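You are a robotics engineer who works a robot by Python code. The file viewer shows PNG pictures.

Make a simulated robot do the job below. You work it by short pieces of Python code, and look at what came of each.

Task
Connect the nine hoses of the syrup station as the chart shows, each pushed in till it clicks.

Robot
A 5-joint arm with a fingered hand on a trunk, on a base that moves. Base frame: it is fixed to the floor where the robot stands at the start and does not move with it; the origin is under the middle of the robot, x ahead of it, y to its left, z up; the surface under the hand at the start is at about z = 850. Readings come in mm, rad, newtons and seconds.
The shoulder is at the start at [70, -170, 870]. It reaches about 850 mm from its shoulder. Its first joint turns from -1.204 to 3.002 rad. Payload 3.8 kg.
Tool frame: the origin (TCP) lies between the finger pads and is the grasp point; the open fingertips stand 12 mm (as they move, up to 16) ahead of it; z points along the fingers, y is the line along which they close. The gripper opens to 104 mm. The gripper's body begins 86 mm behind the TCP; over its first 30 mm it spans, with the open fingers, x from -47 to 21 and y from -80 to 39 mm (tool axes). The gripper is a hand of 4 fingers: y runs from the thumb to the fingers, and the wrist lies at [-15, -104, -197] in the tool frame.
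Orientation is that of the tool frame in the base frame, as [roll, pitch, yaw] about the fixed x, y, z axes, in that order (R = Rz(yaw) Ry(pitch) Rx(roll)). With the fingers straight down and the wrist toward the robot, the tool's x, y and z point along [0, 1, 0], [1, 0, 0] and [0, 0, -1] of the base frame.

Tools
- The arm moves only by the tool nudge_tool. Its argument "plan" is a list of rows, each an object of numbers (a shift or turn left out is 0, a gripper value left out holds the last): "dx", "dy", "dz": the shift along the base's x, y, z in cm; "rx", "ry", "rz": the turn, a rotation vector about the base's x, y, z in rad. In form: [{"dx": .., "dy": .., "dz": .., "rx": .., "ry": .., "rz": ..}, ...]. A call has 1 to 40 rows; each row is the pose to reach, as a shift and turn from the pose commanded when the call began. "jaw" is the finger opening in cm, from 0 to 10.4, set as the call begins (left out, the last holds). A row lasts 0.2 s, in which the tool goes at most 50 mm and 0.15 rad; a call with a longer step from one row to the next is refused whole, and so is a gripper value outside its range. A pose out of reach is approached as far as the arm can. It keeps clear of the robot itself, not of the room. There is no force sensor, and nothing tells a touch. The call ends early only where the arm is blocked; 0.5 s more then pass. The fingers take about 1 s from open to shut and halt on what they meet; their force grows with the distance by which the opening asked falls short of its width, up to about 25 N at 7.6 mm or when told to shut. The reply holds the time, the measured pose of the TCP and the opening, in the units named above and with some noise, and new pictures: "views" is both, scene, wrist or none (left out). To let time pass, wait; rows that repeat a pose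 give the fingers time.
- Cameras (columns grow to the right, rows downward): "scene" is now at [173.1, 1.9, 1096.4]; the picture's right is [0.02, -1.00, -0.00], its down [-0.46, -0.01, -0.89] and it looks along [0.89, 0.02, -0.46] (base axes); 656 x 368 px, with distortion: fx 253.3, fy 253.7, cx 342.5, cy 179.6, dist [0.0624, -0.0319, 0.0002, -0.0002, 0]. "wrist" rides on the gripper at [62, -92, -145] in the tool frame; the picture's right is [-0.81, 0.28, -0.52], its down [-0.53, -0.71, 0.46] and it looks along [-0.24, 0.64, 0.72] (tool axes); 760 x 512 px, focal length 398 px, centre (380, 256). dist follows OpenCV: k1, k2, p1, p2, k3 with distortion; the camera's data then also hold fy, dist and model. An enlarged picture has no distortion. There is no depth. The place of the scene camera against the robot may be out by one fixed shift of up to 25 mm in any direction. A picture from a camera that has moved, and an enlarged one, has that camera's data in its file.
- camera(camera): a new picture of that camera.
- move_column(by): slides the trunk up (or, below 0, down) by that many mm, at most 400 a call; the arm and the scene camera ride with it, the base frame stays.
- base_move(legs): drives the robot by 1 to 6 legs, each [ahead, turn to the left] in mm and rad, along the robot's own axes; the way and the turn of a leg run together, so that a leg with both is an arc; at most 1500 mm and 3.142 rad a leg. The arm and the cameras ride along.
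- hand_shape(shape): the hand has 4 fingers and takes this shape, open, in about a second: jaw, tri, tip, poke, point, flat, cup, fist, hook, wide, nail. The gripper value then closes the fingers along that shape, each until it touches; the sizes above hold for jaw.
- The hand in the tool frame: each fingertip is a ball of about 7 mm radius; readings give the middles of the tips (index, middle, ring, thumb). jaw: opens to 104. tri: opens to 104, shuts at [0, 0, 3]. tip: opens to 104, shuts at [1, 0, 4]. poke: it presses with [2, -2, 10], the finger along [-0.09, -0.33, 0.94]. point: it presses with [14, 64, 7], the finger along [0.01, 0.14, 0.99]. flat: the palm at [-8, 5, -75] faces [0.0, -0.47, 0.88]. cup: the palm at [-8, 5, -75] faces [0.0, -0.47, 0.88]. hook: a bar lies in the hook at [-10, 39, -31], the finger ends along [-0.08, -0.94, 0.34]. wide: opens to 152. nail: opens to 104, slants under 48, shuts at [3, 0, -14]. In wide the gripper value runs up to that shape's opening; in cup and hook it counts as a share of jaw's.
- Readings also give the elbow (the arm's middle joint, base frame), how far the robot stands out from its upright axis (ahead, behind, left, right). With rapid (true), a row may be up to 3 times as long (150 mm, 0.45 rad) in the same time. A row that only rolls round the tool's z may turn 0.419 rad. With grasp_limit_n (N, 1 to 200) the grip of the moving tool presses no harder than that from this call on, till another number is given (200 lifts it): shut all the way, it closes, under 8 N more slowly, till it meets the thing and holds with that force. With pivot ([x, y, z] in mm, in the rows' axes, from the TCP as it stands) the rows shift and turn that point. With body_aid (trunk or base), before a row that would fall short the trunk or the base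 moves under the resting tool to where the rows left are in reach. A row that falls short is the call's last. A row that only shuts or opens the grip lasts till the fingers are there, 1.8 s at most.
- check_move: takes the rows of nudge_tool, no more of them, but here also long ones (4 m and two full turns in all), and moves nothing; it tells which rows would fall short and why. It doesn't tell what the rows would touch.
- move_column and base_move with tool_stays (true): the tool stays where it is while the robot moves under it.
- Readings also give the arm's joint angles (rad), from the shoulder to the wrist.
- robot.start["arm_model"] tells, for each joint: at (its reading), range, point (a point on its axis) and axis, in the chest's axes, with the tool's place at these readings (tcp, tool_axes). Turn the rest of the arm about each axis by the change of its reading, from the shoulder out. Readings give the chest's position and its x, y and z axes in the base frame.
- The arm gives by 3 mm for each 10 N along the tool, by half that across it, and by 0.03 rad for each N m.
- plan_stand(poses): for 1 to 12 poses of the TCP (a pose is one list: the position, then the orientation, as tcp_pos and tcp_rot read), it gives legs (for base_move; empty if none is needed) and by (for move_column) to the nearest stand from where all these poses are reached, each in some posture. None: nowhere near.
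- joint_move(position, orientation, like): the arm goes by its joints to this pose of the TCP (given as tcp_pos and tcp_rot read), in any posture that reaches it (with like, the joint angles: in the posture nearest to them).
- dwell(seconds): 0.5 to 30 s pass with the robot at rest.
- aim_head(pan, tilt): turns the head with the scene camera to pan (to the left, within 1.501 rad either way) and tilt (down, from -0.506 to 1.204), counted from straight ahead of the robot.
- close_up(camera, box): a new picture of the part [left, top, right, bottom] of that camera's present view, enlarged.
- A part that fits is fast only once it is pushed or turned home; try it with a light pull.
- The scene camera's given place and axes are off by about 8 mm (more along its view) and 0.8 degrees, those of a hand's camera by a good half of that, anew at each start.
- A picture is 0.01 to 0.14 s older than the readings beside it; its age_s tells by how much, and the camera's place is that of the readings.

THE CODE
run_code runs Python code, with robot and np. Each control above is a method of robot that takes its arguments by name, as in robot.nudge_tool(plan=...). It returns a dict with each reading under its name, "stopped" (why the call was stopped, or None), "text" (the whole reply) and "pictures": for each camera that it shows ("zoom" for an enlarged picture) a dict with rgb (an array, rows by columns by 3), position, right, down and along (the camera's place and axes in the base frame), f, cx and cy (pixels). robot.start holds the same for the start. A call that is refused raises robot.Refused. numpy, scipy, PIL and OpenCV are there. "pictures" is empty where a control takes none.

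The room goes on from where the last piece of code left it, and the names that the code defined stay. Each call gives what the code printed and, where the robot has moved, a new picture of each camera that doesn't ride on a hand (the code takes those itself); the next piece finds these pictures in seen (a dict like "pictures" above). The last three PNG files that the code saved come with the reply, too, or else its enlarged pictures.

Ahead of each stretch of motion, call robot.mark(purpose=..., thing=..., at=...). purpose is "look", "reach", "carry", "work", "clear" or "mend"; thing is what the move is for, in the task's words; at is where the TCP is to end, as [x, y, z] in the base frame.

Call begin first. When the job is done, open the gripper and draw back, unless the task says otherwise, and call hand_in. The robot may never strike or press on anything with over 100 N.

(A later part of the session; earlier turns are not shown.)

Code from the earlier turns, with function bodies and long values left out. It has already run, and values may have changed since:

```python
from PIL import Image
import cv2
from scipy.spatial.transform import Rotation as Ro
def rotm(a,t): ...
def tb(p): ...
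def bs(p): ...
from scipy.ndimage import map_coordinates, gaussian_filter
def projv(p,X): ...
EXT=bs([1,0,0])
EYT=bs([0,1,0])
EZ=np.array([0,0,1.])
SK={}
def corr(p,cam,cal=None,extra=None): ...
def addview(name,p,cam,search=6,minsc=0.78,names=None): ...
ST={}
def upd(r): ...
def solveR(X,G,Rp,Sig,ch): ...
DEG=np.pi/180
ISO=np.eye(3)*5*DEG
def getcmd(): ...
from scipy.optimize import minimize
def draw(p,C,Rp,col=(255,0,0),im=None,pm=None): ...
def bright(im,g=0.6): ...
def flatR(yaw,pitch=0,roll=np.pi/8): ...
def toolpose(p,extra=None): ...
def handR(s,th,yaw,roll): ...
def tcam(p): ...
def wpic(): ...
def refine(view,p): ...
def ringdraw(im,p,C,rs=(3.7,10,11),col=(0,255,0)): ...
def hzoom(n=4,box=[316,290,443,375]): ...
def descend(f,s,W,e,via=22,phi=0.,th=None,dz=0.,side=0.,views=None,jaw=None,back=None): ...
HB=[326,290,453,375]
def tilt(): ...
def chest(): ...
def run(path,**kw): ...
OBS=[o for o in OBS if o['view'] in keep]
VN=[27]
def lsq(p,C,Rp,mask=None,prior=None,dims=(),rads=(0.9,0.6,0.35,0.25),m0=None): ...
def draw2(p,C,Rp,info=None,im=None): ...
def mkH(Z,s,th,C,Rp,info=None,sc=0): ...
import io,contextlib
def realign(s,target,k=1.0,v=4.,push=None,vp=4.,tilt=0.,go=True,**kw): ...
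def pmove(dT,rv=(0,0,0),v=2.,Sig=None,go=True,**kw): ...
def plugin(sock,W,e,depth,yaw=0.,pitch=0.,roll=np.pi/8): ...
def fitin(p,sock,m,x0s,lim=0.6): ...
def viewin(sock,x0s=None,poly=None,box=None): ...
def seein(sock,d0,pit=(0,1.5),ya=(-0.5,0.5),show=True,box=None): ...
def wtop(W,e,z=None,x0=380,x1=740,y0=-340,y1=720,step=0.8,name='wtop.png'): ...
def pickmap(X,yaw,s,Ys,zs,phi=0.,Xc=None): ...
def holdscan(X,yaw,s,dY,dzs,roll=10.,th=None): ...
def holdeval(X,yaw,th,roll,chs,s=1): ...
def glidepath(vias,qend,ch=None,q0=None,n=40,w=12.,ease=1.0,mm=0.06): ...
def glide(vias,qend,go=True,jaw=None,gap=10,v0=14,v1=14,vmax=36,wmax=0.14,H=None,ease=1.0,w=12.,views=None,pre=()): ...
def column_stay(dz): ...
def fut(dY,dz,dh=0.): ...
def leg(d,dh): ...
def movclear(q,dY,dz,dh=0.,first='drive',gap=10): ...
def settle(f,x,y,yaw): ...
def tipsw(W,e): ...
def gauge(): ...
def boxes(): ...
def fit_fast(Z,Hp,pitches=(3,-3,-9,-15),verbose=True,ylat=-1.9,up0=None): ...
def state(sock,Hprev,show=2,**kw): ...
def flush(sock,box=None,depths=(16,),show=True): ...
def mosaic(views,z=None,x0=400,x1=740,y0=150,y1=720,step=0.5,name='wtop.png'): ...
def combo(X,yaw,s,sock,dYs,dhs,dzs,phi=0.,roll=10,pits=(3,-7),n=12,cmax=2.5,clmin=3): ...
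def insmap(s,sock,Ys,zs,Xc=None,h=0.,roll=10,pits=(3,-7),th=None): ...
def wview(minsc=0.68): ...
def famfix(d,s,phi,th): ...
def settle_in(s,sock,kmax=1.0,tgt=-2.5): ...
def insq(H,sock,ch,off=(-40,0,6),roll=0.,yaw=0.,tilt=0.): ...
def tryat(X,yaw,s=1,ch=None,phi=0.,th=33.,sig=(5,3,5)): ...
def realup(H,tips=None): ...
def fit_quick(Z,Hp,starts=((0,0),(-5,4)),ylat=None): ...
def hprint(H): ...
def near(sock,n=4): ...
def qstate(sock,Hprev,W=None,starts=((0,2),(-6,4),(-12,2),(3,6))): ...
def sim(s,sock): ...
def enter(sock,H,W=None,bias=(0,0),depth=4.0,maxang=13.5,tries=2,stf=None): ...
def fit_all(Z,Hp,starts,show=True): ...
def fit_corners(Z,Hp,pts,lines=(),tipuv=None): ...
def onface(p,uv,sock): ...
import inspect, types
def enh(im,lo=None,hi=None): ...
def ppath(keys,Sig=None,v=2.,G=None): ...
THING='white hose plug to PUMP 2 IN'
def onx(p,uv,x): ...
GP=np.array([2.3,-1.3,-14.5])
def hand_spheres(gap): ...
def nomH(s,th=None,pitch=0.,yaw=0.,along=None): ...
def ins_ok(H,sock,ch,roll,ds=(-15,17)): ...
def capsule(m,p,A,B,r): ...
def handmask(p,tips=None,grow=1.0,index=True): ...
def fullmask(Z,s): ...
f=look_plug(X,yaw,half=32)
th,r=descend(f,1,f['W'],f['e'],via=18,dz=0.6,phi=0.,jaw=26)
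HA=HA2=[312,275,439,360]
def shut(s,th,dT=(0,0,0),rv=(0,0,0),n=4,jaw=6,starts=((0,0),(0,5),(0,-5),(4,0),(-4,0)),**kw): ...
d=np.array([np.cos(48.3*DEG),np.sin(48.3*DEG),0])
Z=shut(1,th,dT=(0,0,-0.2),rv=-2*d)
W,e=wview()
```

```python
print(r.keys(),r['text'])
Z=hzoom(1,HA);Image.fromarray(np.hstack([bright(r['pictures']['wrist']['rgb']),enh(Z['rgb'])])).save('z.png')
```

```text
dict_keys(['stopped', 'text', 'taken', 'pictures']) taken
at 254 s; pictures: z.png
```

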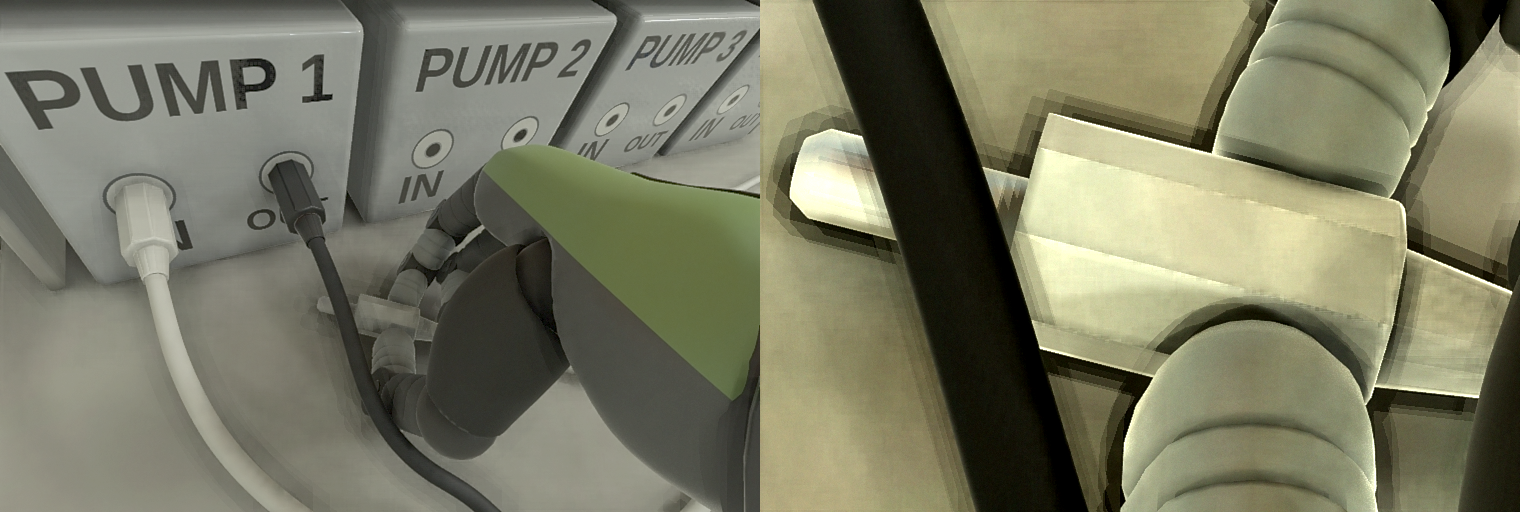

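```python
ims=[enh(hzoom(1,HA)['rgb']) for i in range(4)]
Image.fromarray(np.vstack([np.hstack(ims[:2]),np.hstack(ims[2:])])[::2,::2]).save('z.png')
Z=hzoom(1,HA);m=fullmask(Z,1)
cv2.fillPoly(m,[np.array([[45,0],[170,0],[340,512],[205,512]],np.int32)],0)
H0=nomH(1,th)
def fit_m(Z,Hp,m,starts=((0,0),),rolls=(0,),up0=None,ylat=None,rads=(1.3,0.8,0.45,0.28),sup=1.5):
    s,th=Hp['s'],Hp['th'];p=tcam(Z);R0=handR(s,th,0,0);t=np.array(Z.get('tips',ST['tips']))[[0,3]]
    y0=(t[0,1]+t[1,1])/2 if ylat is None else ylat;up0=float(np.clip(Hp['x'][2],-3,3)) if up0 is None else up0
    def pri(c,R):
        e=R[:,0];Xp=c+e*((GP-c)@e)
        return np.array([(Xp[1]-y0)/0.9,((Xp-GP)@R0[:,2]-up0)/sup])
    res=[]
    for dp,dy in starts:
      for ro in rolls:
        M=rotm(R0[:,1],dp*DEG)@rotm(R0[:,2],dy*DEG*s);C,Rp,inf=lsq(p,GP+M@(Hp['C']-GP),M@Hp['R']@rotm(np.array([1.,0,0]),ro*DEG),m,pri,rads=rads);res.append((inf['cost']-1.2*inf['w'].sum(),C,Rp,inf))
    res.sort(key=lambda t:t[0]);sc,C,Rp,inf=res[0];print('merits',[round(-r_[0],1) for r_ in res[:6]])
    return mkH(Z,s,th,C,Rp,inf,-sc)
H=fit_m(Z,H0,m,starts=((0,0),(0,5),(0,-5)),rolls=(0,15,30));hprint(H);realup(H)
Image.fromarray(draw2(tcam(Z),H['C'],H['R'],H['info'],im=enh(Z['rgb']))).save('w.png')
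```

```text
merits [np.float64(11.0), np.float64(11.0), np.float64(9.3), np.float64(5.4), np.float64(5.3), np.float64(4.4)]
in hand: along,side,up [ 5.72  1.18 -0.23] pitch,yaw,roll [-0.4  5.  10.1] merit 11.0 tip [34.  -5.  -0.6]
tips rel. plug (along, side, up): index [ -4.7 -11.5   0.5] thumb [-4.5 11.8  0.9]
at 254 s; pictures: z.png, w.png
```

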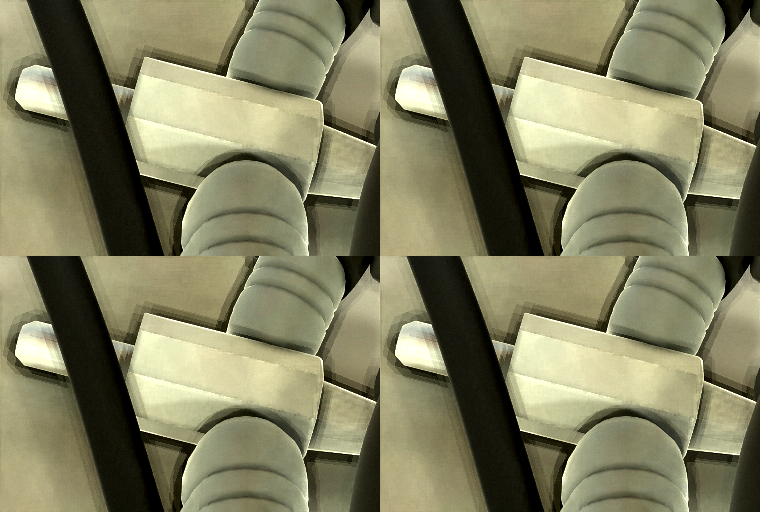

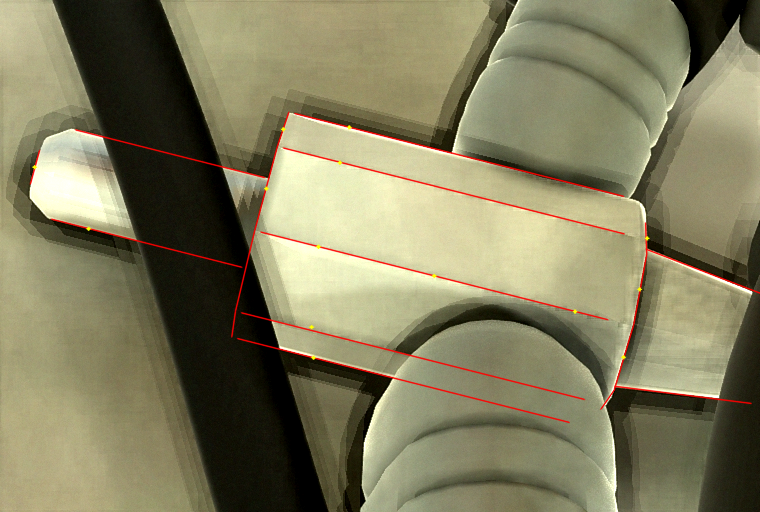

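```python
qe=insq(H,'P2I',chest(),off=(-10,1,0),roll=10,yaw=3)
print(qe['q'].round(2),tb(qe['P']+qe['R']@GP).round(1),qe['u'])
robot.mark(purpose='carry',thing=THING,at=[float(v) for v in qe['P']])
r=glide([(668,566,866),(674,548,886)],qe['q'],H=H,v0=8,v1=8,vmax=16,wmax=0.1,gap=14,views='wrist');gauge()
def nstate(sock,Hp,W=None,starts=((0,0),(-5,5),(-5,-5),(0,10)),rolls=(0,),show=True,poly=None,box=None,**kw):
    VN[0]+=1;name='W%d'%VN[0];Z=hzoom(1,box or (HA if Hp['s']>0 else HB));W=W or wpic();m=fullmask(Z,Hp['s'])
    if poly is not None:cv2.fillPoly(m,[np.array(poly,np.int32)],0)
    Hn=fit_m(Z,Hp,m,starts,rolls,**kw)
    with contextlib.redirect_stdout(io.StringIO()):
        addview(name,W,'wrist',names=[n for n in near(sock,7)],search=4.5,minsc=0.68)
        if not any(o['view']==name and o['n']==sock for o in OBS):addview(name,Z,'wrist',names=[sock],search=3,minsc=0.6)
        e=refine(name,W)
    Pt,Rt=toolpose(W,e);rel=tb(Pt+Rt@Hn['tip']-SK[sock]);Pc,Rc=getcmd();ax=tb(Rt@Hn['e']);hprint(Hn);realup(Hn)
    print('tip rel socket',rel.round(1),'yaw %.1f tilt %.1f'%(np.arcsin(ax[1])/DEG,np.arcsin(ax[2])/DEG),'tool-cmd',tb(Pt-Pc).round(1),'rings',[o['n'] for o in OBS if o['view']==name],'extra',e.round(1))
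    s=dict(W=W,Z=Z,H=Hn,e=e,rel=rel,P=Pt,R=Rt,yaw=np.arcsin(ax[1])/DEG,tilt=np.arcsin(ax[2])/DEG)
    if show:
        im=ringdraw(draw2(tcam(Z),Hn['C'],Hn['R'],Hn['info'],im=enh(Z['rgb'])),corr(Z,'wrist',extra=e),SK[sock])
        Image.fromarray(np.hstack([bright(W['rgb']),im])).save('w.png')
    return s
s=nstate('P2I',H,W=r['pictures']['wrist'])
```

```text
[ 0.58  0.74  0.81 -1.79  2.62] [684.9 538.7 896. ] [-0.298 -0.    -0.   ]
rows 10 min clear (9.8, 'thDist', 'table') min margin 0.22
t 256.5 tcp [687.9 537.5 879.5] err [-0.6 -1.3 -2.4] [-1.  2.  1.] gap 8.5 trunk+0 stopped: None
   push -0 N, side lean -0.1
tips [[3.5, 11.0, -13.0], [2.3, -14.1, -15.1]] gap 8.5
merits [np.float64(16.4), np.float64(13.3), np.float64(6.4), np.float64(5.8)]
in hand: along,side,up [ 5.79  1.17 -0.74] pitch,yaw,roll [-5.4  7.4 11. ] merit 16.4 tip [34.6 -6.2 -2.5]
tips rel. plug (along, side, up): index [ -5.8 -12.8   0.4] thumb [-4.3 12.3  1.7]
tip rel socket [-10.5  -1.5   0.6] yaw 5.0 tilt 5.1 tool-cmd [-0.5 -3.6 -1.5] rings ['P2I', 'P2O'] extra [-0.2  0.  -0.3  0.3 -1.  -0.3]
at 258 s; pictures: scene, w.png
```

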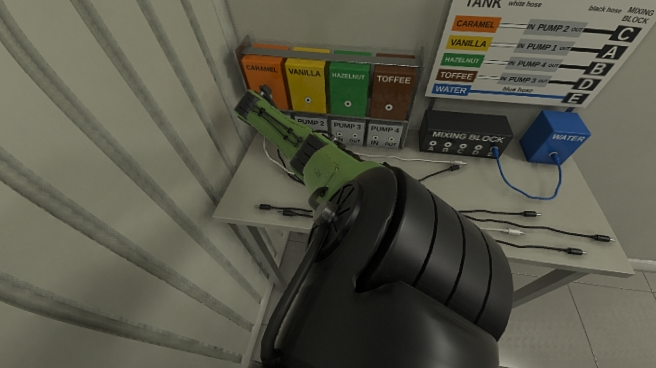

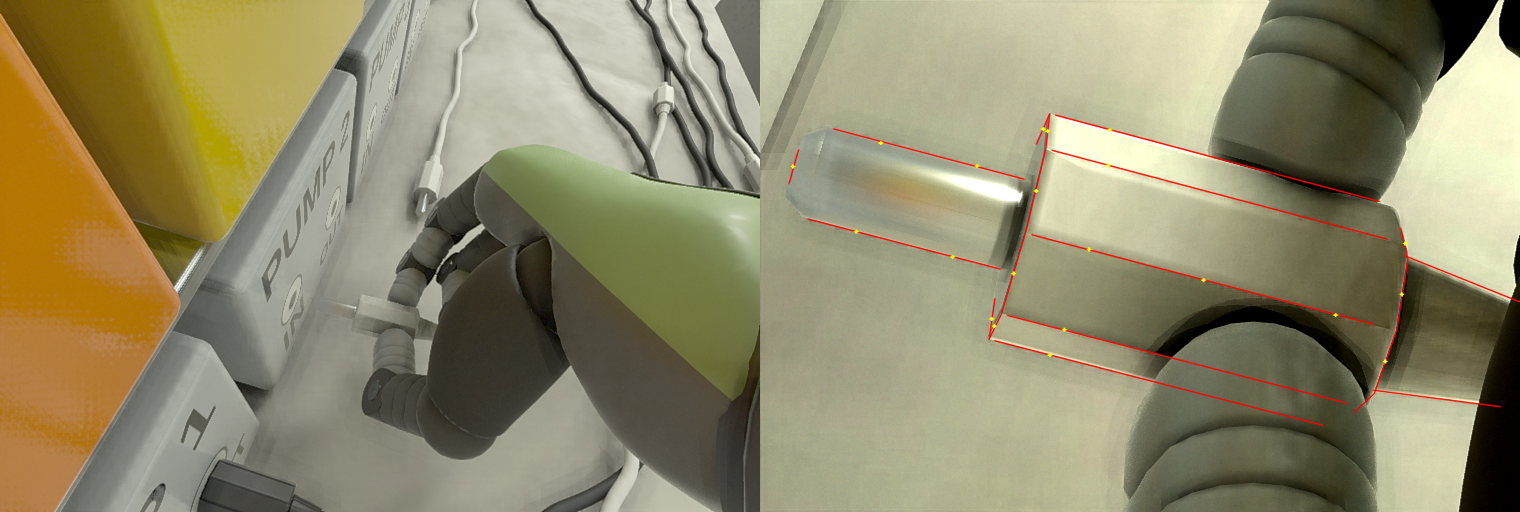

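```python
r=realign(s,[-3,0,0],k=0.25,v=4,views='wrist');gauge()
s=nstate('P2I',s['H'],W=r['pictures']['wrist'],starts=((0,0),(-2,2)),box=[290,272,427,364])
```

```text
turn deg [ 0.   1.3 -1.2] roll 1.2 shift [ 7.5  1.5 -0.6] clear (8.0, 'cam', 'rack') q [ 0.64  0.75  0.71 -1.75  2.6 ] m 0.24
t 260.1 tcp [695.2 540.4 880.5] err [-0.4 -0.9 -1.4] [-3. -3.  5.] gap 7.8 trunk+0 stopped: None
   push -1 N, side lean 0.1
tips [[2.6, 11.0, -12.4], [4.3, -13.8, -14.8]] gap 7.8
merits [np.float64(13.8), np.float64(8.2)]
in hand: along,side,up [ 6.57  1.15 -2.01] pitch,yaw,roll [-9.4  2.8 14.3] merit 13.8 tip [35.6 -3.9 -2.8]
tips rel. plug (along, side, up): index [ -6.  -13.2   1.2] thumb [-3.7 11.6  3.7]
tip rel socket [-2.2 -0.1  0.9] yaw -1.2 tilt 7.5 tool-cmd [-0.3 -1.4 -1.2] rings [] extra [-0.1 -0.8 -0.5 -0.1  0.4  0. ]
at 262 s; pictures: scene, w.png
```

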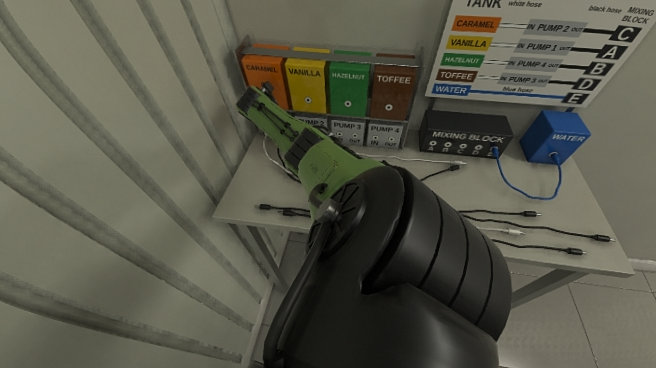

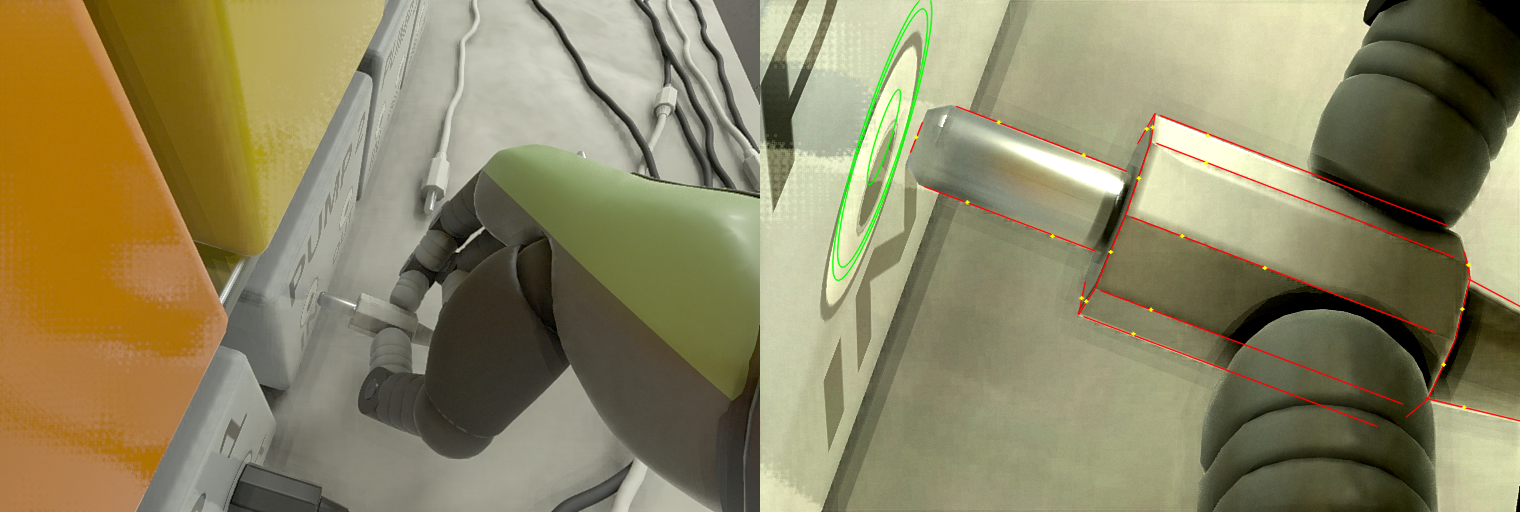

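```python
def ringfit(Z,e,sock,rng=6,sx=0.8,mask=None,verbose=True):
    """apparent offset (table axes) of the socket ring in an enlarged picture"""
    p=corr(Z,'wrist',extra=e);L=gaussian_filter(np.log(Z['rgb'].astype(np.float32).mean(2)+10),1.2)
    an=np.linspace(0,2*np.pi,72,endpoint=False);U=np.outer(np.cos(an),EYT)+np.outer(np.sin(an),EZ)
    rs=np.array([11.45,10.5,9.55,4.7,3.0]);h,w=L.shape
    def sc(d):
        Cn=SK[sock]+bs(d);uv=projv(p,(Cn+rs[:,None,None]*U[None]).reshape(-1,3)).astype(np.float32).reshape(len(rs),-1,2)
        v=cv2.remap(L,uv[...,0],uv[...,1],cv2.INTER_LINEAR,borderMode=cv2.BORDER_REPLICATE)
        ok=(uv[...,0]>0)&(uv[...,0]<w-1)&(uv[...,1]>0)&(uv[...,1]<h-1)
        if mask is not None:ok&=cv2.remap(mask,uv[...,0],uv[...,1],cv2.INTER_NEAREST)>0
        a=np.clip(np.minimum(v[0]-v[1],v[2]-v[1])+0.3*(v[2]-v[1]),-0.1,0.35)*ok[:3].all(0);b=np.clip(v[3]-v[4],-0.1,0.4)*ok[3:].all(0)
        return a.mean()+0.3*b.mean()-0.004*(d[0]/sx)**2
    g=[(sc(np.array([x,y,z])),x,y,z) for x in (-0.8,0,0.8) for y in np.arange(-rng,rng+.1,0.6) for z in np.arange(-rng,rng+.1,0.6)];g.sort(reverse=True)
    rr=[minimize(lambda d:-sc(d),np.array(t[1:]),method='Nelder-Mead',options=dict(xatol=0.02,fatol=1e-4,initial_simplex=np.array(t[1:])+np.vstack([np.zeros(3),np.eye(3)*0.4]))) for t in g[:4]]
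    b=min(rr,key=lambda r_:r_.fun)
    if verbose:print('ring offset',b.x.round(2),'score %.3f'%-b.fun,[r_.x.round(1).tolist() for r_ in rr])
    return b.x,-b.fun
dr,_=ringfit(s['Z'],s['e'],'P2I');print('rel',s['rel']-dr)
Image.fromarray(ringdraw(enh(s['Z']['rgb']),corr(s['Z'],'wrist',extra=s['e']),SK['P2I']+bs(dr))).save('z.png')
```

```text
ring offset [-0.45  3.71  1.21] score 0.242 [[-0.0, 2.4, -1.6], [-0.4, 3.7, 1.2], [-0.5, 3.7, 1.2], [-0.5, 3.7, 1.2]]
rel [-1.739 -3.842 -0.347]
at 262 s; pictures: z.png
```

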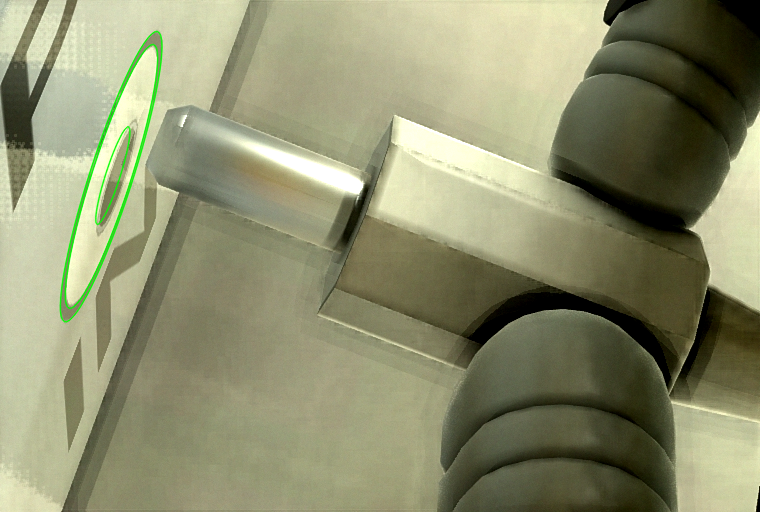

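```python
def track(Z0,Z1,uv,h=45):
    u,v=int(uv[0]),int(uv[1]);a=Z0['rgb'].astype(np.float32).mean(2);b=Z1['rgb'].astype(np.float32).mean(2)
    u0,v0=max(u-h,0),max(v-h,0);T=a[v0:v+h,u0:u+h];res=cv2.matchTemplate(b,T,cv2.TM_CCOEFF_NORMED);_,mx,_,loc=cv2.minMaxLoc(res)
    return np.array([loc[0]-u0,loc[1]-v0]),mx
Z1=hzoom(1,[290,272,427,364]);dd,mx=track(s['Z'],Z1,(225,160));print(dd,mx)
s['rel']=np.array([-1.9,-3.2,0.7])
if np.abs(dd).max()<9:
    robot.mark(purpose='work',thing='push the white hose plug into PUMP 2 IN',at=[float(v) for v in ST['P']+18*EXT])
    realign(s,[-2.0,0,0],k=0,push=4.5,v=2.5,vp=2.5,check=False);gauge()
    Z1=hzoom(1,[290,272,427,364])
Image.fromarray(enh(Z1['rgb'])).save('z.png')
```

```text
[-4 24] 0.9502737522125244
at 263 s; pictures: z.png
```

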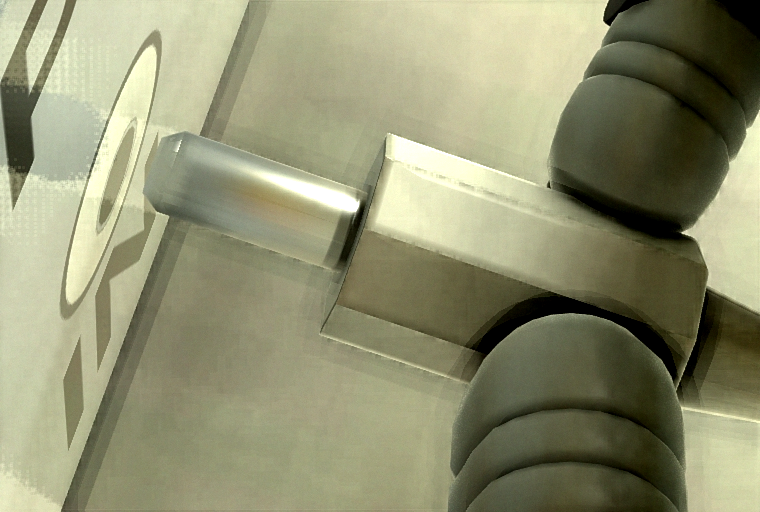

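```python
BX=[290,272,427,364]
Z2=hzoom(1,BX);print(track(Z1,Z2,(220,185)))
Hn=fit_m(Z2,s['H'],fullmask(Z2,1),starts=((0,3),(3,2),(0,0)));hprint(Hn);realup(Hn)
dr,_=ringfit(Z2,s['e'],'P2I')
Pt,Rt=toolpose(s['W'],s['e']);print('rel raw',tb(Pt+Rt@Hn['tip']-SK['P2I']).round(1),'axis',tb(Rt@Hn['e']).round(3))
Image.fromarray(draw2(tcam(Z2),Hn['C'],Hn['R'],Hn['info'],im=enh(Z2['rgb']))).save('z.png')
```

```text
(array([0, 0]), 0.9949278235435486)
merits [np.float64(11.6), np.float64(11.3), np.float64(11.3)]
in hand: along,side,up [ 6.2   1.47 -3.25] pitch,yaw,roll [-4.8  2.7 17.7] merit 11.6 tip [34.1 -4.1  0.4]
tips rel. plug (along, side, up): index [ -5.6 -13.5   1.9] thumb [-3.6 11.2  4.6]
ring offset [-0.48  3.81  1.45] score 0.249 [[-0.5, 3.8, 1.4], [-0.5, 3.8, 1.4], [-0.5, 3.8, 1.5], [-0.5, 3.8, 1.5]]
rel raw [-2.4  0.6 -2.6] axis [ 0.999 -0.014  0.051]
at 263 s; pictures: z.png
```

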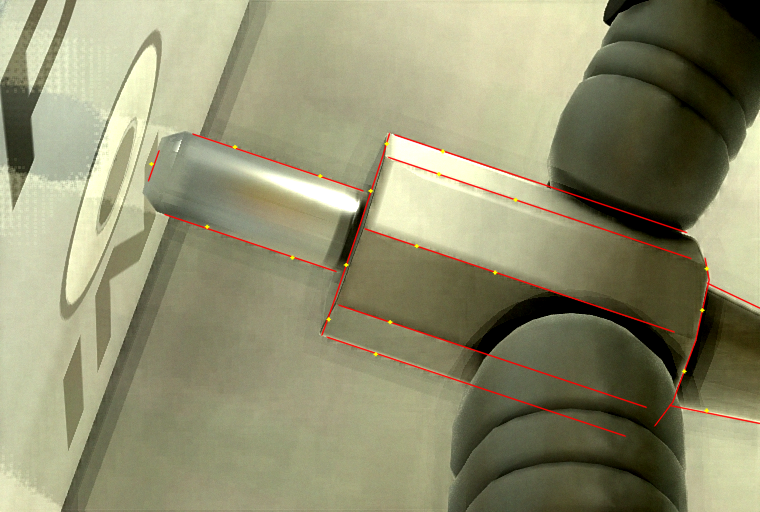

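```python
Zo=hzoom(2,[280,175,407,260]);Zi=hzoom(2,BX)
def ringscore(Z,e,sock,k=1.0):
    p=corr(Z,'wrist',extra=e);L=gaussian_filter(np.log(Z['rgb'].astype(np.float32).mean(2)+10),1.2)
    an=np.linspace(0,2*np.pi,72,endpoint=False);U=np.outer(np.cos(an),EYT)+np.outer(np.sin(an),EZ);h,w=L.shape
    def sc(d,k=k):
        rs=np.array([11.45,10.5,9.55])*k
        Cn=SK[sock]+bs(d);uv=projv(p,(Cn+rs[:,None,None]*U[None]).reshape(-1,3)).astype(np.float32).reshape(len(rs),-1,2)
        v=cv2.remap(L,uv[...,0],uv[...,1],cv2.INTER_LINEAR,borderMode=cv2.BORDER_REPLICATE)
        ok=(uv[...,0]>0)&(uv[...,0]<w-1)&(uv[...,1]>0)&(uv[...,1]<h-1)
        return (np.clip(np.minimum(v[0]-v[1],v[2]-v[1])+0.3*(v[2]-v[1]),-0.1,0.35)*ok.all(0)).mean()
    return sc,p
si,pi_=ringscore(Zi,s['e'],'P2I');so,po_=ringscore(Zo,s['e'],'P2O')
def nm(fn,x0,st=0.4):
    x0=np.array(x0,float);return minimize(lambda x:-fn(x),x0,method='Nelder-Mead',options=dict(xatol=0.01,fatol=1e-5,initial_simplex=x0+np.vstack([np.zeros(len(x0)),np.eye(len(x0))*st])))
for dz in (-3,-2,-1,0,1,2,3):
    a=nm(lambda x:si([x[0],x[1],dz],1+x[2]*0.02),[-0.2,3.15+dz*0.45,0]);b=max([nm(lambda x:so([x[0],x[1],dz],1+x[2]*0.02),[x0,y0+dz*0.8,0]) for y0 in (1,3,5) for x0 in (-0.5,0.5)],key=lambda r_:-r_.fun)
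    print(dz,a.x.round(2),'%.3f'%-a.fun,b.x.round(2),'%.3f'%-b.fun)
print(tb(pi_['position']-SK['P2I']).round(1),tb(SK['P2O']-SK['P2I']))
Image.fromarray(ringdraw(enh(Zo['rgb']),po_,SK['P2O']+bs([-0.2,3.15,0]))).save('z.png')
```

```text
-3 [0.22 1.89 1.52] 0.228 [1.05 2.74 0.03] -0.006
-2 [0.06 2.32 1.17] 0.228 [0.   1.75 1.48] 0.188
-1 [-0.09  2.75  0.81] 0.228 [-0.15  2.53  1.12] 0.188
0 [-0.25  3.18  0.48] 0.228 [-0.31  3.29  0.84] 0.188
1 [-0.4   3.61  0.29] 0.228 [-0.47  4.05  0.51] 0.188
2 [ 0.73  3.87 -0.03] -0.008 [-0.62  4.83  0.11] 0.188
3 [0.65 3.95 1.67] -0.005 [1.01 7.07 0.56] -0.004
[-24.   68.  151.8] [  0.   -51.79   0.  ]
at 263 s; pictures: z.png
```

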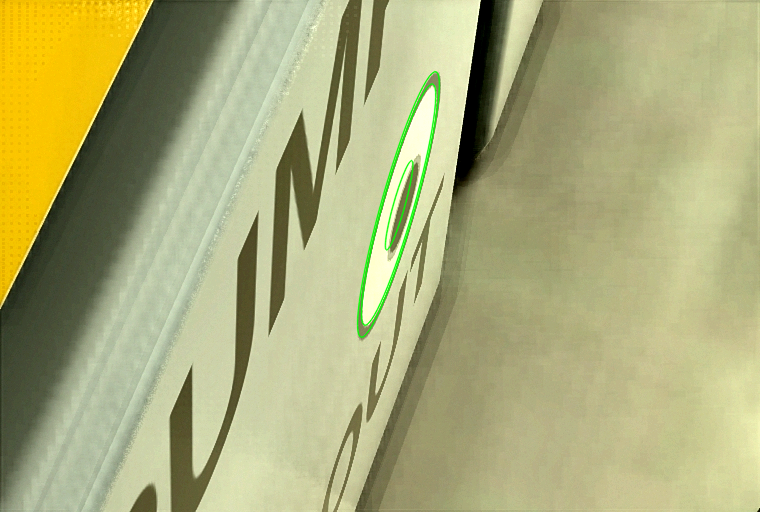

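```python
s['H']=Hn;s['rel']=np.array([-2.2,-2.1,-1.7])
robot.mark(purpose='work',thing='push the white hose plug into PUMP 2 IN',at=[float(v) for v in ST['P']+18*EXT])
realign(s,[-2.2,0,0],k=0,push=4.5,v=2.8,vp=2.3,check=False);gauge()
Z1=hzoom(1,BX);Image.fromarray(enh(Z1['rgb'])).save('z.png')
```

```text
turn deg [0. 0. 0.] roll 1.1 shift [0.  2.1 1.7] clear (1.3, 'cam', 'rack') q [ 0.67  0.75  0.67 -1.71  2.59] m 0.26
t 264.1 tcp [701.8 542.7 881.2] err [-0.5 -1.  -2.3] [-1.  3.  3.] gap 7.8 trunk+0 stopped: None
   push 4 N, side lean -0.1
tips [[2.6, 10.4, -11.8], [2.9, -14.1, -14.4]] gap 7.8
at 264 s; pictures: scene, z.png
```

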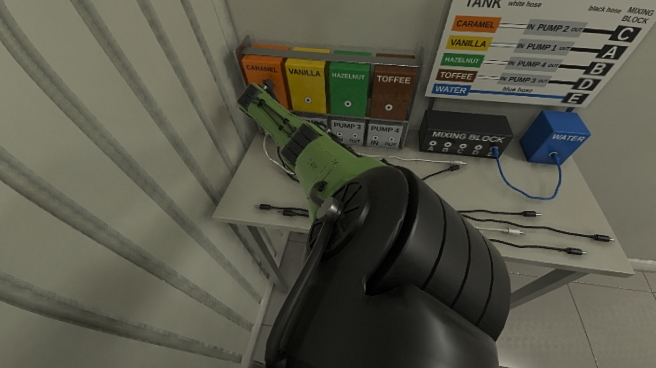

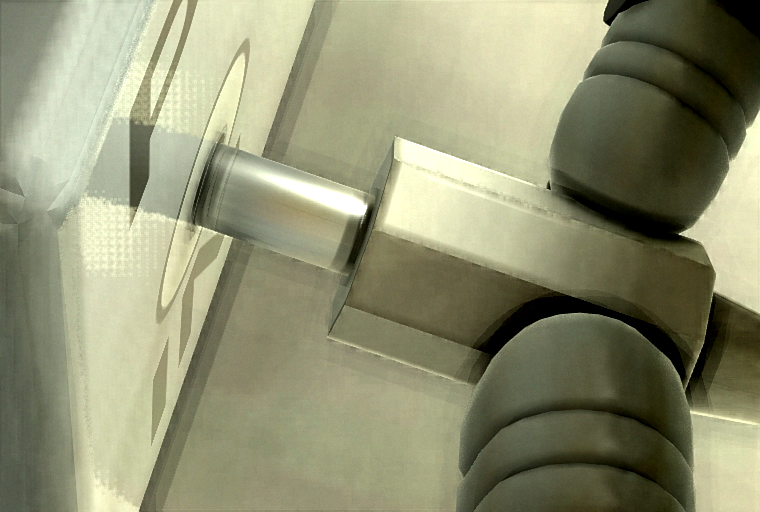

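```python
path=ppath([((2.0,0,0.3),(0,-6,1.5),2.0),((14.5,0.5,0.8),(0,-7,2),3.0)])
r=run(path,check=False);gauge()
Z1=hzoom(1,[310,272,447,364]);Image.fromarray(enh(Z1['rgb'])).save('z.png')
```

```text
rows 8 u [0.24 0.   0.  ] q [ 0.57  0.77  0.79 -1.65  2.66] (6.7, 'cam', 'rack')
t 266.2 tcp [714.7 543.9 884.1] err [-3.8 -1.  -0.8] [-6.  4.  1.] gap 8.1 trunk+0 stopped: None
   push 8 N, side lean -0.3
tips [[4.3, 11.1, -13.3], [2.9, -14.1, -14.4]] gap 8.1
at 266 s; pictures: scene, z.png
```

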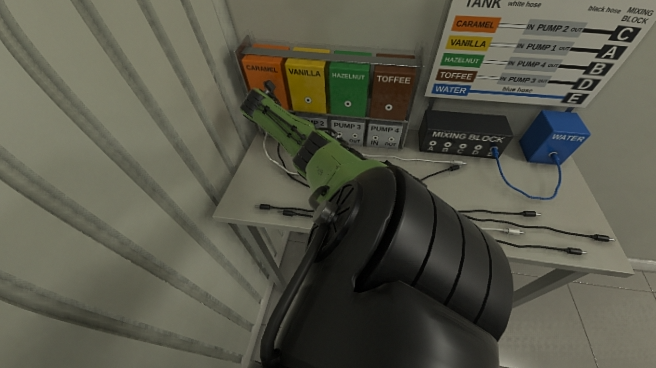

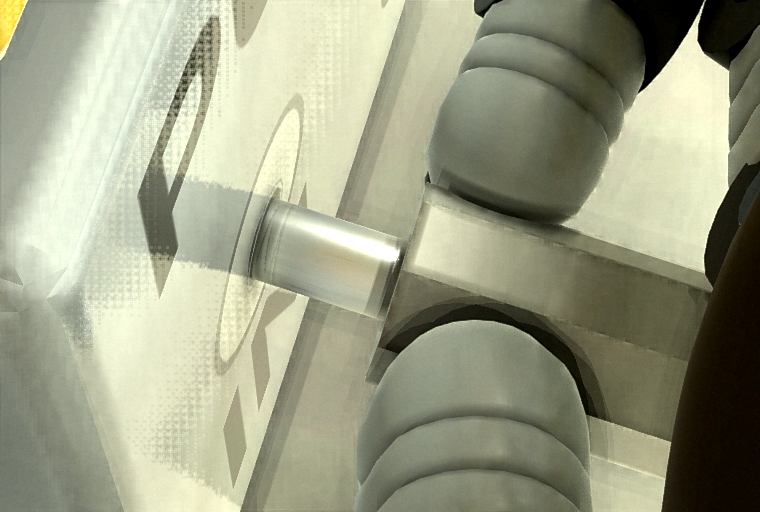

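```python
def ringpose(sock,others,W=None,k=1.018,rng=6,verbose=True):
    """camera correction from enlarged pictures of a few socket rings (shift only)"""
    W=W or wpic();p0=corr(W,'wrist');scs=[];ims=[]
    for n in [sock]+list(others):
        uv=projv(p0,SK[n])
        if not(25<uv[0]<735 and 25<uv[1]<487):continue
        u0=int(np.clip(uv[0]-63,0,633));v0=int(np.clip(uv[1]-42,0,427));Z=hzoom(1,[u0,v0,u0+127,v0+85]);sc,p=ringscore(Z,np.zeros(6),n,k);scs.append((n,sc,p,Z))
    tot=lambda d:sum(t[1](d) for t in scs)-0.002*(d[0]**2/1+d[2]**2/6)
    g=sorted([(tot(np.array([x,y,z])),x,y,z) for x in np.arange(-2,2.1,0.5) for y in np.arange(-2,rng+1.1,0.6) for z in np.arange(-3,3.1,1.0)],reverse=True)
    b=min([nm(tot,t[1:]) for t in g[:4]],key=lambda r_:r_.fun);d=b.x
    if verbose:print('ring offset',d.round(2),{t[0]:round(float(t[1](d)),2) for t in scs})
    e=np.concatenate([np.zeros(3),-bs(d)]);return W,e,scs
W,e,scs=ringpose('P2I',['P2O','P3I'])
Z=hzoom(1,[310,272,447,364]);Hp=dict(Hn);Hp['C']=Hn['C']-Hn['e']*12.5
R0=handR(1,Hn['th'],0,0);M=rotm(R0[:,1],8*DEG);Hp['C']=GP+M@(Hp['C']-GP);Hp['R']=M@Hn['R'];Hp['x']=Hn['x'].copy()
m=fullmask(Z,1);cv2.fillPoly(m,[np.array([[0,0],[340,0],[215,512],[0,512]],np.int32)],0)
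best=None
for da in (-1.5,0,1.5):
    Hq=dict(Hp);Hq['C']=Hp['C']+Hp['R'][:,0]*da;h=fit_m(Z,Hq,m,starts=((0,0),(3,0),(0,-3),(-3,2)),up0=-2)
    if best is None or h['sc']>best['sc']:best=h
H=best;hprint(H);realup(H);Pt,Rt=toolpose(W,e)
print('tip',tb(Pt+Rt@H['tip']-SK['P2I']).round(1),'axis',(np.arcsin(tb(Rt@H['e'])[1:])/DEG).round(1),'GP',tb(Pt+Rt@GP-SK['P2I']).round(1),[(t-tb(SK['P2I'])).round(1) for t in tipsw(W,e)])
Image.fromarray(np.hstack([bright(W['rgb']),ringdraw(draw2(tcam(Z),H['C'],H['R'],H['info'],im=enh(Z['rgb'])),corr(Z,'wrist',extra=e),SK['P2I'])])).save('w.png')
```

```text
ring offset [0.84 1.64 0.9 ] {'P2I': 0.11, 'P2O': 0.16, 'P3I': 0.11}
merits [np.float64(4.2), np.float64(3.5), np.float64(3.3), np.float64(0.3)]
merits [np.float64(6.2), np.float64(5.7), np.float64(3.3), np.float64(2.7)]
merits [np.float64(4.3), np.float64(2.6), np.float64(1.6), np.float64(0.7)]
in hand: along,side,up [ -2.99 -10.05 -20.2 ] pitch,yaw,roll [ 54.3 -58.8 -18.5] merit 6.2 tip [-10.   23.2  27.9]
tips rel. plug (along, side, up): index [-13.4   3.3  15.5] thumb [-26.8  14.9  -2.5]
tip [ -9.3 -17.1 -45.3] axis [-20.  -60.2] GP [-18.3  -1.3   1.8] [array([-16. , -13.4,  -0.7]), array([-17.6,  11.3,   4.4])]
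at 266 s; pictures: w.png
```

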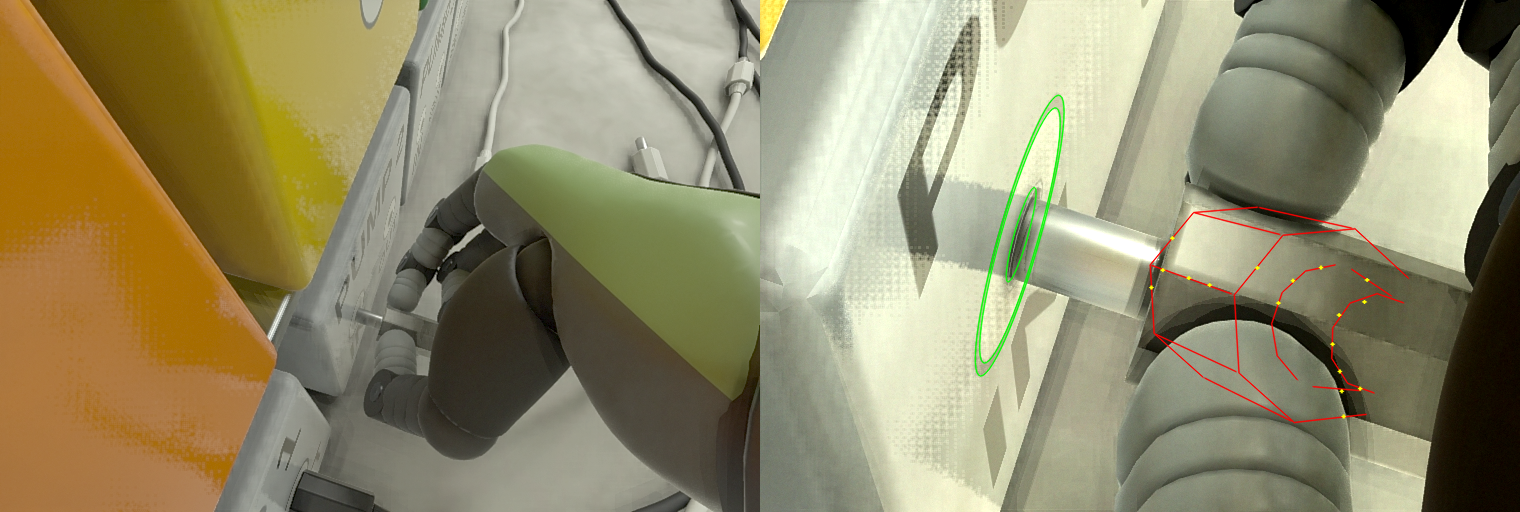

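```python
robot.mark(purpose='mend',thing='grip the white hose plug anew in PUMP 2 IN',at=[float(v) for v in ST['P']-12*EXT])
path=ppath([((-3,0.3,0),(0,0,0),1.1),((-15,0.8,-2.0),(0,2,-1),4.0)])
r=run(path,jaw=21);gauge()
W,e,scs=ringpose('P2I',['P2O','P3I']);Pt,Rt=toolpose(W,e);print('GP',tb(Pt+Rt@GP-SK['P2I']).round(1),[(t-tb(SK['P2I'])).round(1) for t in tipsw(W,e)])
Z=hzoom(1,[290,262,447,368])
p=corr(Z,'wrist',extra=e);C0=SK['P2I']+EXT*(5.3-29)
Image.fromarray(np.hstack([bright(W['rgb']),ringdraw(draw(p,C0,flatR(0),im=enh(Z['rgb'])),p,SK['P2I'])])).save('w.png')
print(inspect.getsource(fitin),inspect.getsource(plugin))
```

```text
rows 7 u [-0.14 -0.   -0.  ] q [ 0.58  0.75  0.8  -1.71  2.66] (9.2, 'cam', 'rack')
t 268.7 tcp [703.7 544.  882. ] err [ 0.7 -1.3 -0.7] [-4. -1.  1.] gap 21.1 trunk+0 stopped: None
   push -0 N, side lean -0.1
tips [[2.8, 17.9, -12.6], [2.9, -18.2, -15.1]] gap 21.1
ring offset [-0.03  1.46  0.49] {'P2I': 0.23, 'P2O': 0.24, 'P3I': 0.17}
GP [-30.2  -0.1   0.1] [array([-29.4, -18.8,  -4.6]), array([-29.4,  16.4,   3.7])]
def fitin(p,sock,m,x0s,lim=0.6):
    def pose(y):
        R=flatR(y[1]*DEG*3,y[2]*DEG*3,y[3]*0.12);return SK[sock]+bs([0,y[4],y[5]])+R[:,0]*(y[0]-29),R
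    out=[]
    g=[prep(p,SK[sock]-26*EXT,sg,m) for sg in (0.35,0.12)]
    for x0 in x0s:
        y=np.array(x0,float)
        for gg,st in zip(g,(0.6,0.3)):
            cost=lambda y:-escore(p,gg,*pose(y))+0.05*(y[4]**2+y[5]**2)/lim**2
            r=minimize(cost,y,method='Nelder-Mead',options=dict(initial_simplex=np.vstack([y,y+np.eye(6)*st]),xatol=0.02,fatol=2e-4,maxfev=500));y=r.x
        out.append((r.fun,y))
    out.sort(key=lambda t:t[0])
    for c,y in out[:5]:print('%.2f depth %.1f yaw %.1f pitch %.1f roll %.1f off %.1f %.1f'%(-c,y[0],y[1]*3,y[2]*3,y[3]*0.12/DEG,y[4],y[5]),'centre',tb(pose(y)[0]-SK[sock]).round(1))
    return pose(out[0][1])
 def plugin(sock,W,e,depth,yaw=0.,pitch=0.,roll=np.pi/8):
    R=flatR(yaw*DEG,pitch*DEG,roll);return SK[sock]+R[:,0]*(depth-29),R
at 269 s; pictures: scene, w.png
```

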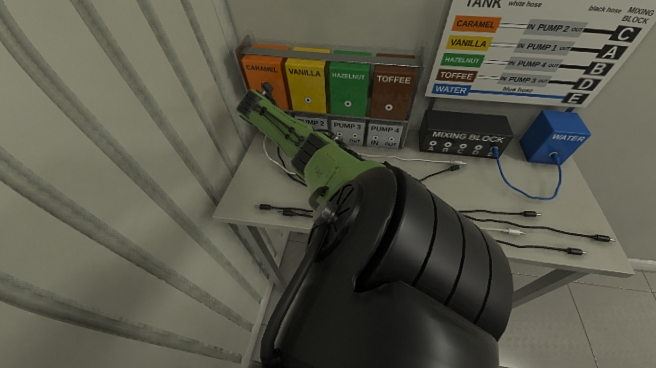

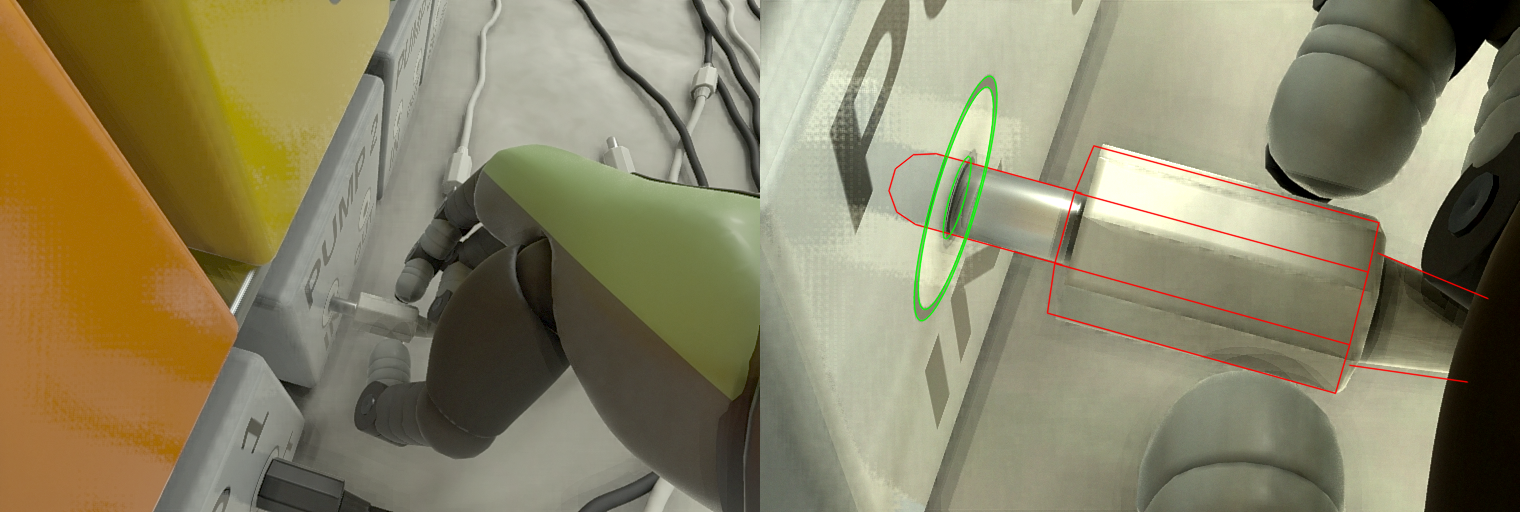

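```python
robot.mark(purpose='work',thing='push the white hose plug into PUMP 2 IN',at=[float(v) for v in ST['P']+12*EXT])
Z=shut(1,th,dT=(0,0.5,0),n=4,jaw=0)
Z0=hzoom(1,[290,262,447,368])
path=ppath([((8,0.3,0),(0,0,0),2.5)])
r=run(path,check=False);gauge()
Z1=hzoom(1,[290,262,447,368]);Image.fromarray(np.hstack([enh(Z0['rgb']),enh(Z1['rgb'])])).save('z.png')
```

```text
t 270.0 tcp [702.8 544.8 881.5] err [-0.2 -1.  -1.2] [-2. -1.  1.] gap 9.6 trunk+0 stopped: None
   push 2 N, side lean 0.0
tips [[3.6, 11.4, -13.4], [2.4, -14.2, -14.9]] gap 9.6
rows 4 u [0.09 0.   0.  ] q [ 0.6   0.75  0.75 -1.67  2.65] (8.5, 'cam', 'rack')
t 271.2 tcp [707.1 545.6 882.4] err [-3.9 -0.7 -0.3] [-7.  2.  3.] gap 9.0 trunk+0 stopped: None
   push 12 N, side lean -0.2
tips [[3.6, 11.4, -13.4], [2.1, -12.7, -16.0]] gap 9.0
at 271 s; pictures: scene, z.png
```

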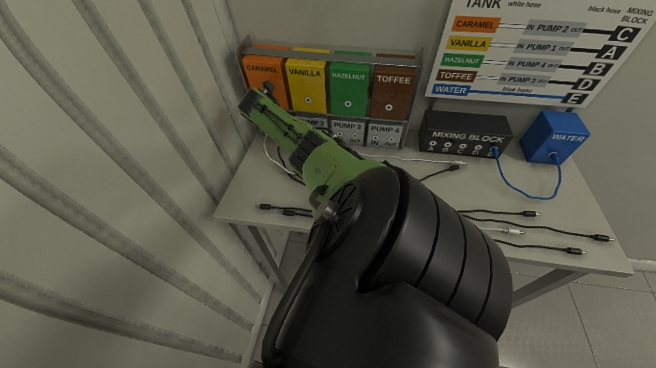

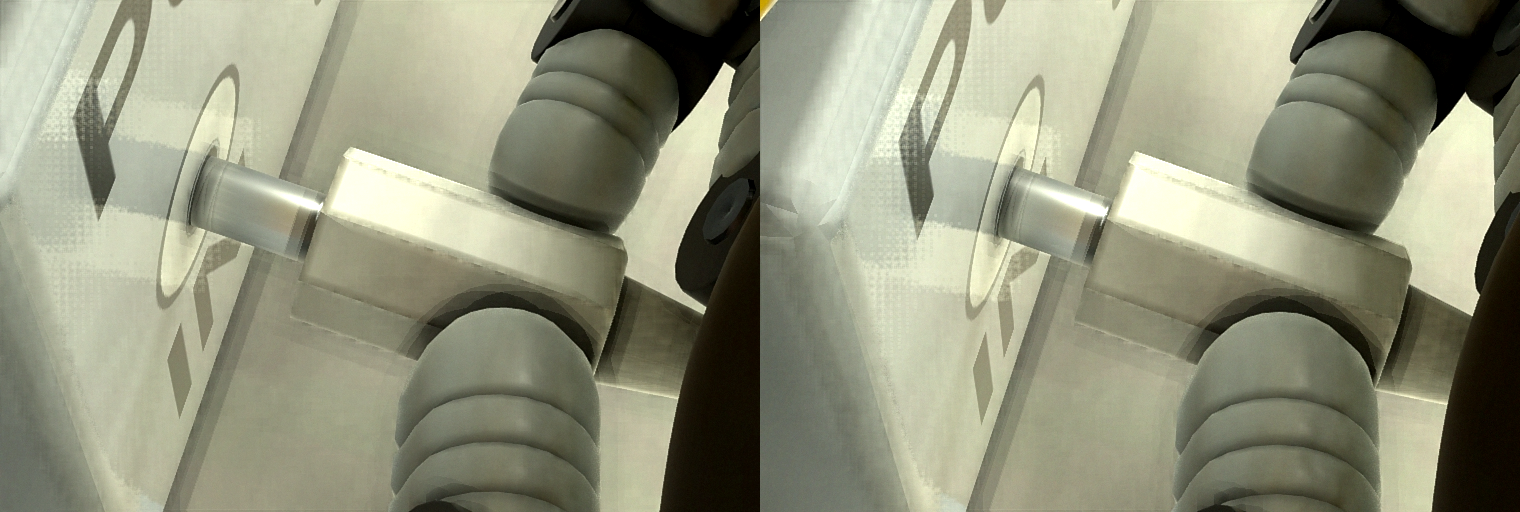

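```python
path=ppath([((12,0.3,0.0),(0,-3,0.5),4.0)])
r=run(path,check=False);gauge()
Z1=hzoom(1,[290,262,447,368]);Image.fromarray(enh(Z1['rgb'])).save('z.png')
```

```text
rows 4 u [0.2 0.  0. ] q [ 0.59  0.77  0.76 -1.61  2.68] (4.5, 'thDist', 'rack')
t 272.3 tcp [713.8 546.5 881.8] err [-9.9 -0.6 -1.2] [-6. -4. -2.] gap 10.1 trunk+0 stopped: None
   push 28 N, side lean -0.8
tips [[3.0, 12.5, -12.9], [1.5, -11.8, -17.0]] gap 10.1
at 272 s; pictures: scene, z.png
```

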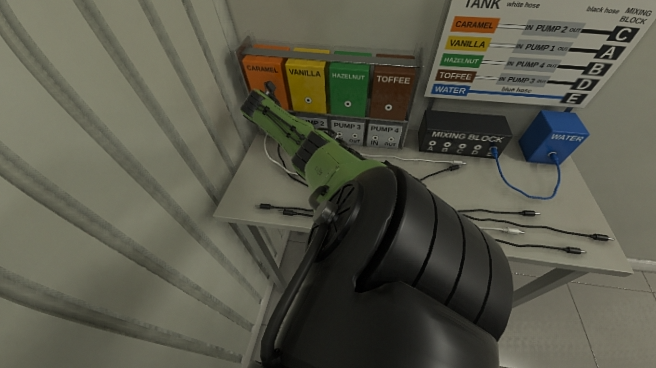

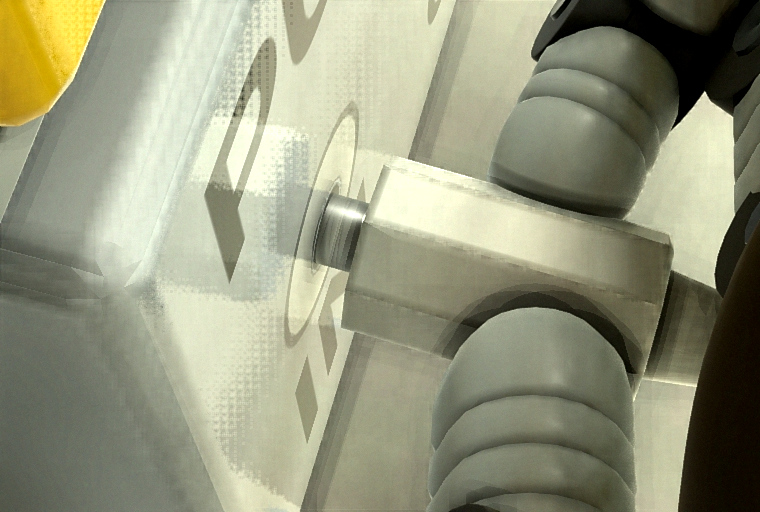

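```python
print(tilt())
W,e,scs=ringpose('P2I',['P2O','P3I']);Pt,Rt=toolpose(W,e);print('GP',tb(Pt+Rt@GP-SK['P2I']).round(1),[(t-tb(SK['P2I'])).round(1) for t in tipsw(W,e)])
Z=hzoom(2,[325,275,437,351])
p=corr(Z,'wrist',extra=e);C0=SK['P2I']+EXT*(12.5-29)
m=fullmask(Z,1);uv=projv(p,SK['P2I']);cv2.fillPoly(m,[np.array([[0,0],[uv[0]+70,0],[uv[0]-50,512],[0,512]]).astype(np.int32)],0)
C,R=fitin(p,'P2I',m,[[12.5,y_,pi,ro,0,0] for y_ in (0,) for pi in (-0.5,0.5) for ro in (0,2.2,4.4)])
Image.fromarray(np.hstack([ringdraw(draw(p,C0,flatR(0),im=enh(Z['rgb'])),p,SK['P2I']),draw(p,C,R,im=enh(Z['rgb']))])).save('w.png')
```

```text
[-3.713 -0.831]
ring offset [ 0.23  0.59 -1.57] {'P2I': 0.03, 'P2O': 0.14, 'P3I': 0.05}
GP [-19.5   1.9   2. ] [array([-18.3, -11.4,  -2. ]), array([-21.4,  11.8,   6. ])]
0.38 depth 12.2 yaw 2.3 pitch 9.1 roll 3.5 off 0.5 -0.3 centre [-16.6  -0.2  -3. ]
0.35 depth 11.3 yaw -3.0 pitch 1.8 roll 17.1 off 0.2 -0.0 centre [-17.7   1.2  -0.6]
0.34 depth 11.5 yaw -2.5 pitch 3.3 roll 17.3 off 0.2 -0.0 centre [-17.5   1.   -1. ]
0.24 depth 11.0 yaw -3.8 pitch -1.0 roll 35.4 off 0.4 -0.1 centre [-17.9   1.6   0.2]
0.22 depth 12.8 yaw -0.6 pitch -0.1 roll 9.6 off 0.5 -0.3 centre [-16.2   0.7  -0.3]
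at 272 s; pictures: w.png
```

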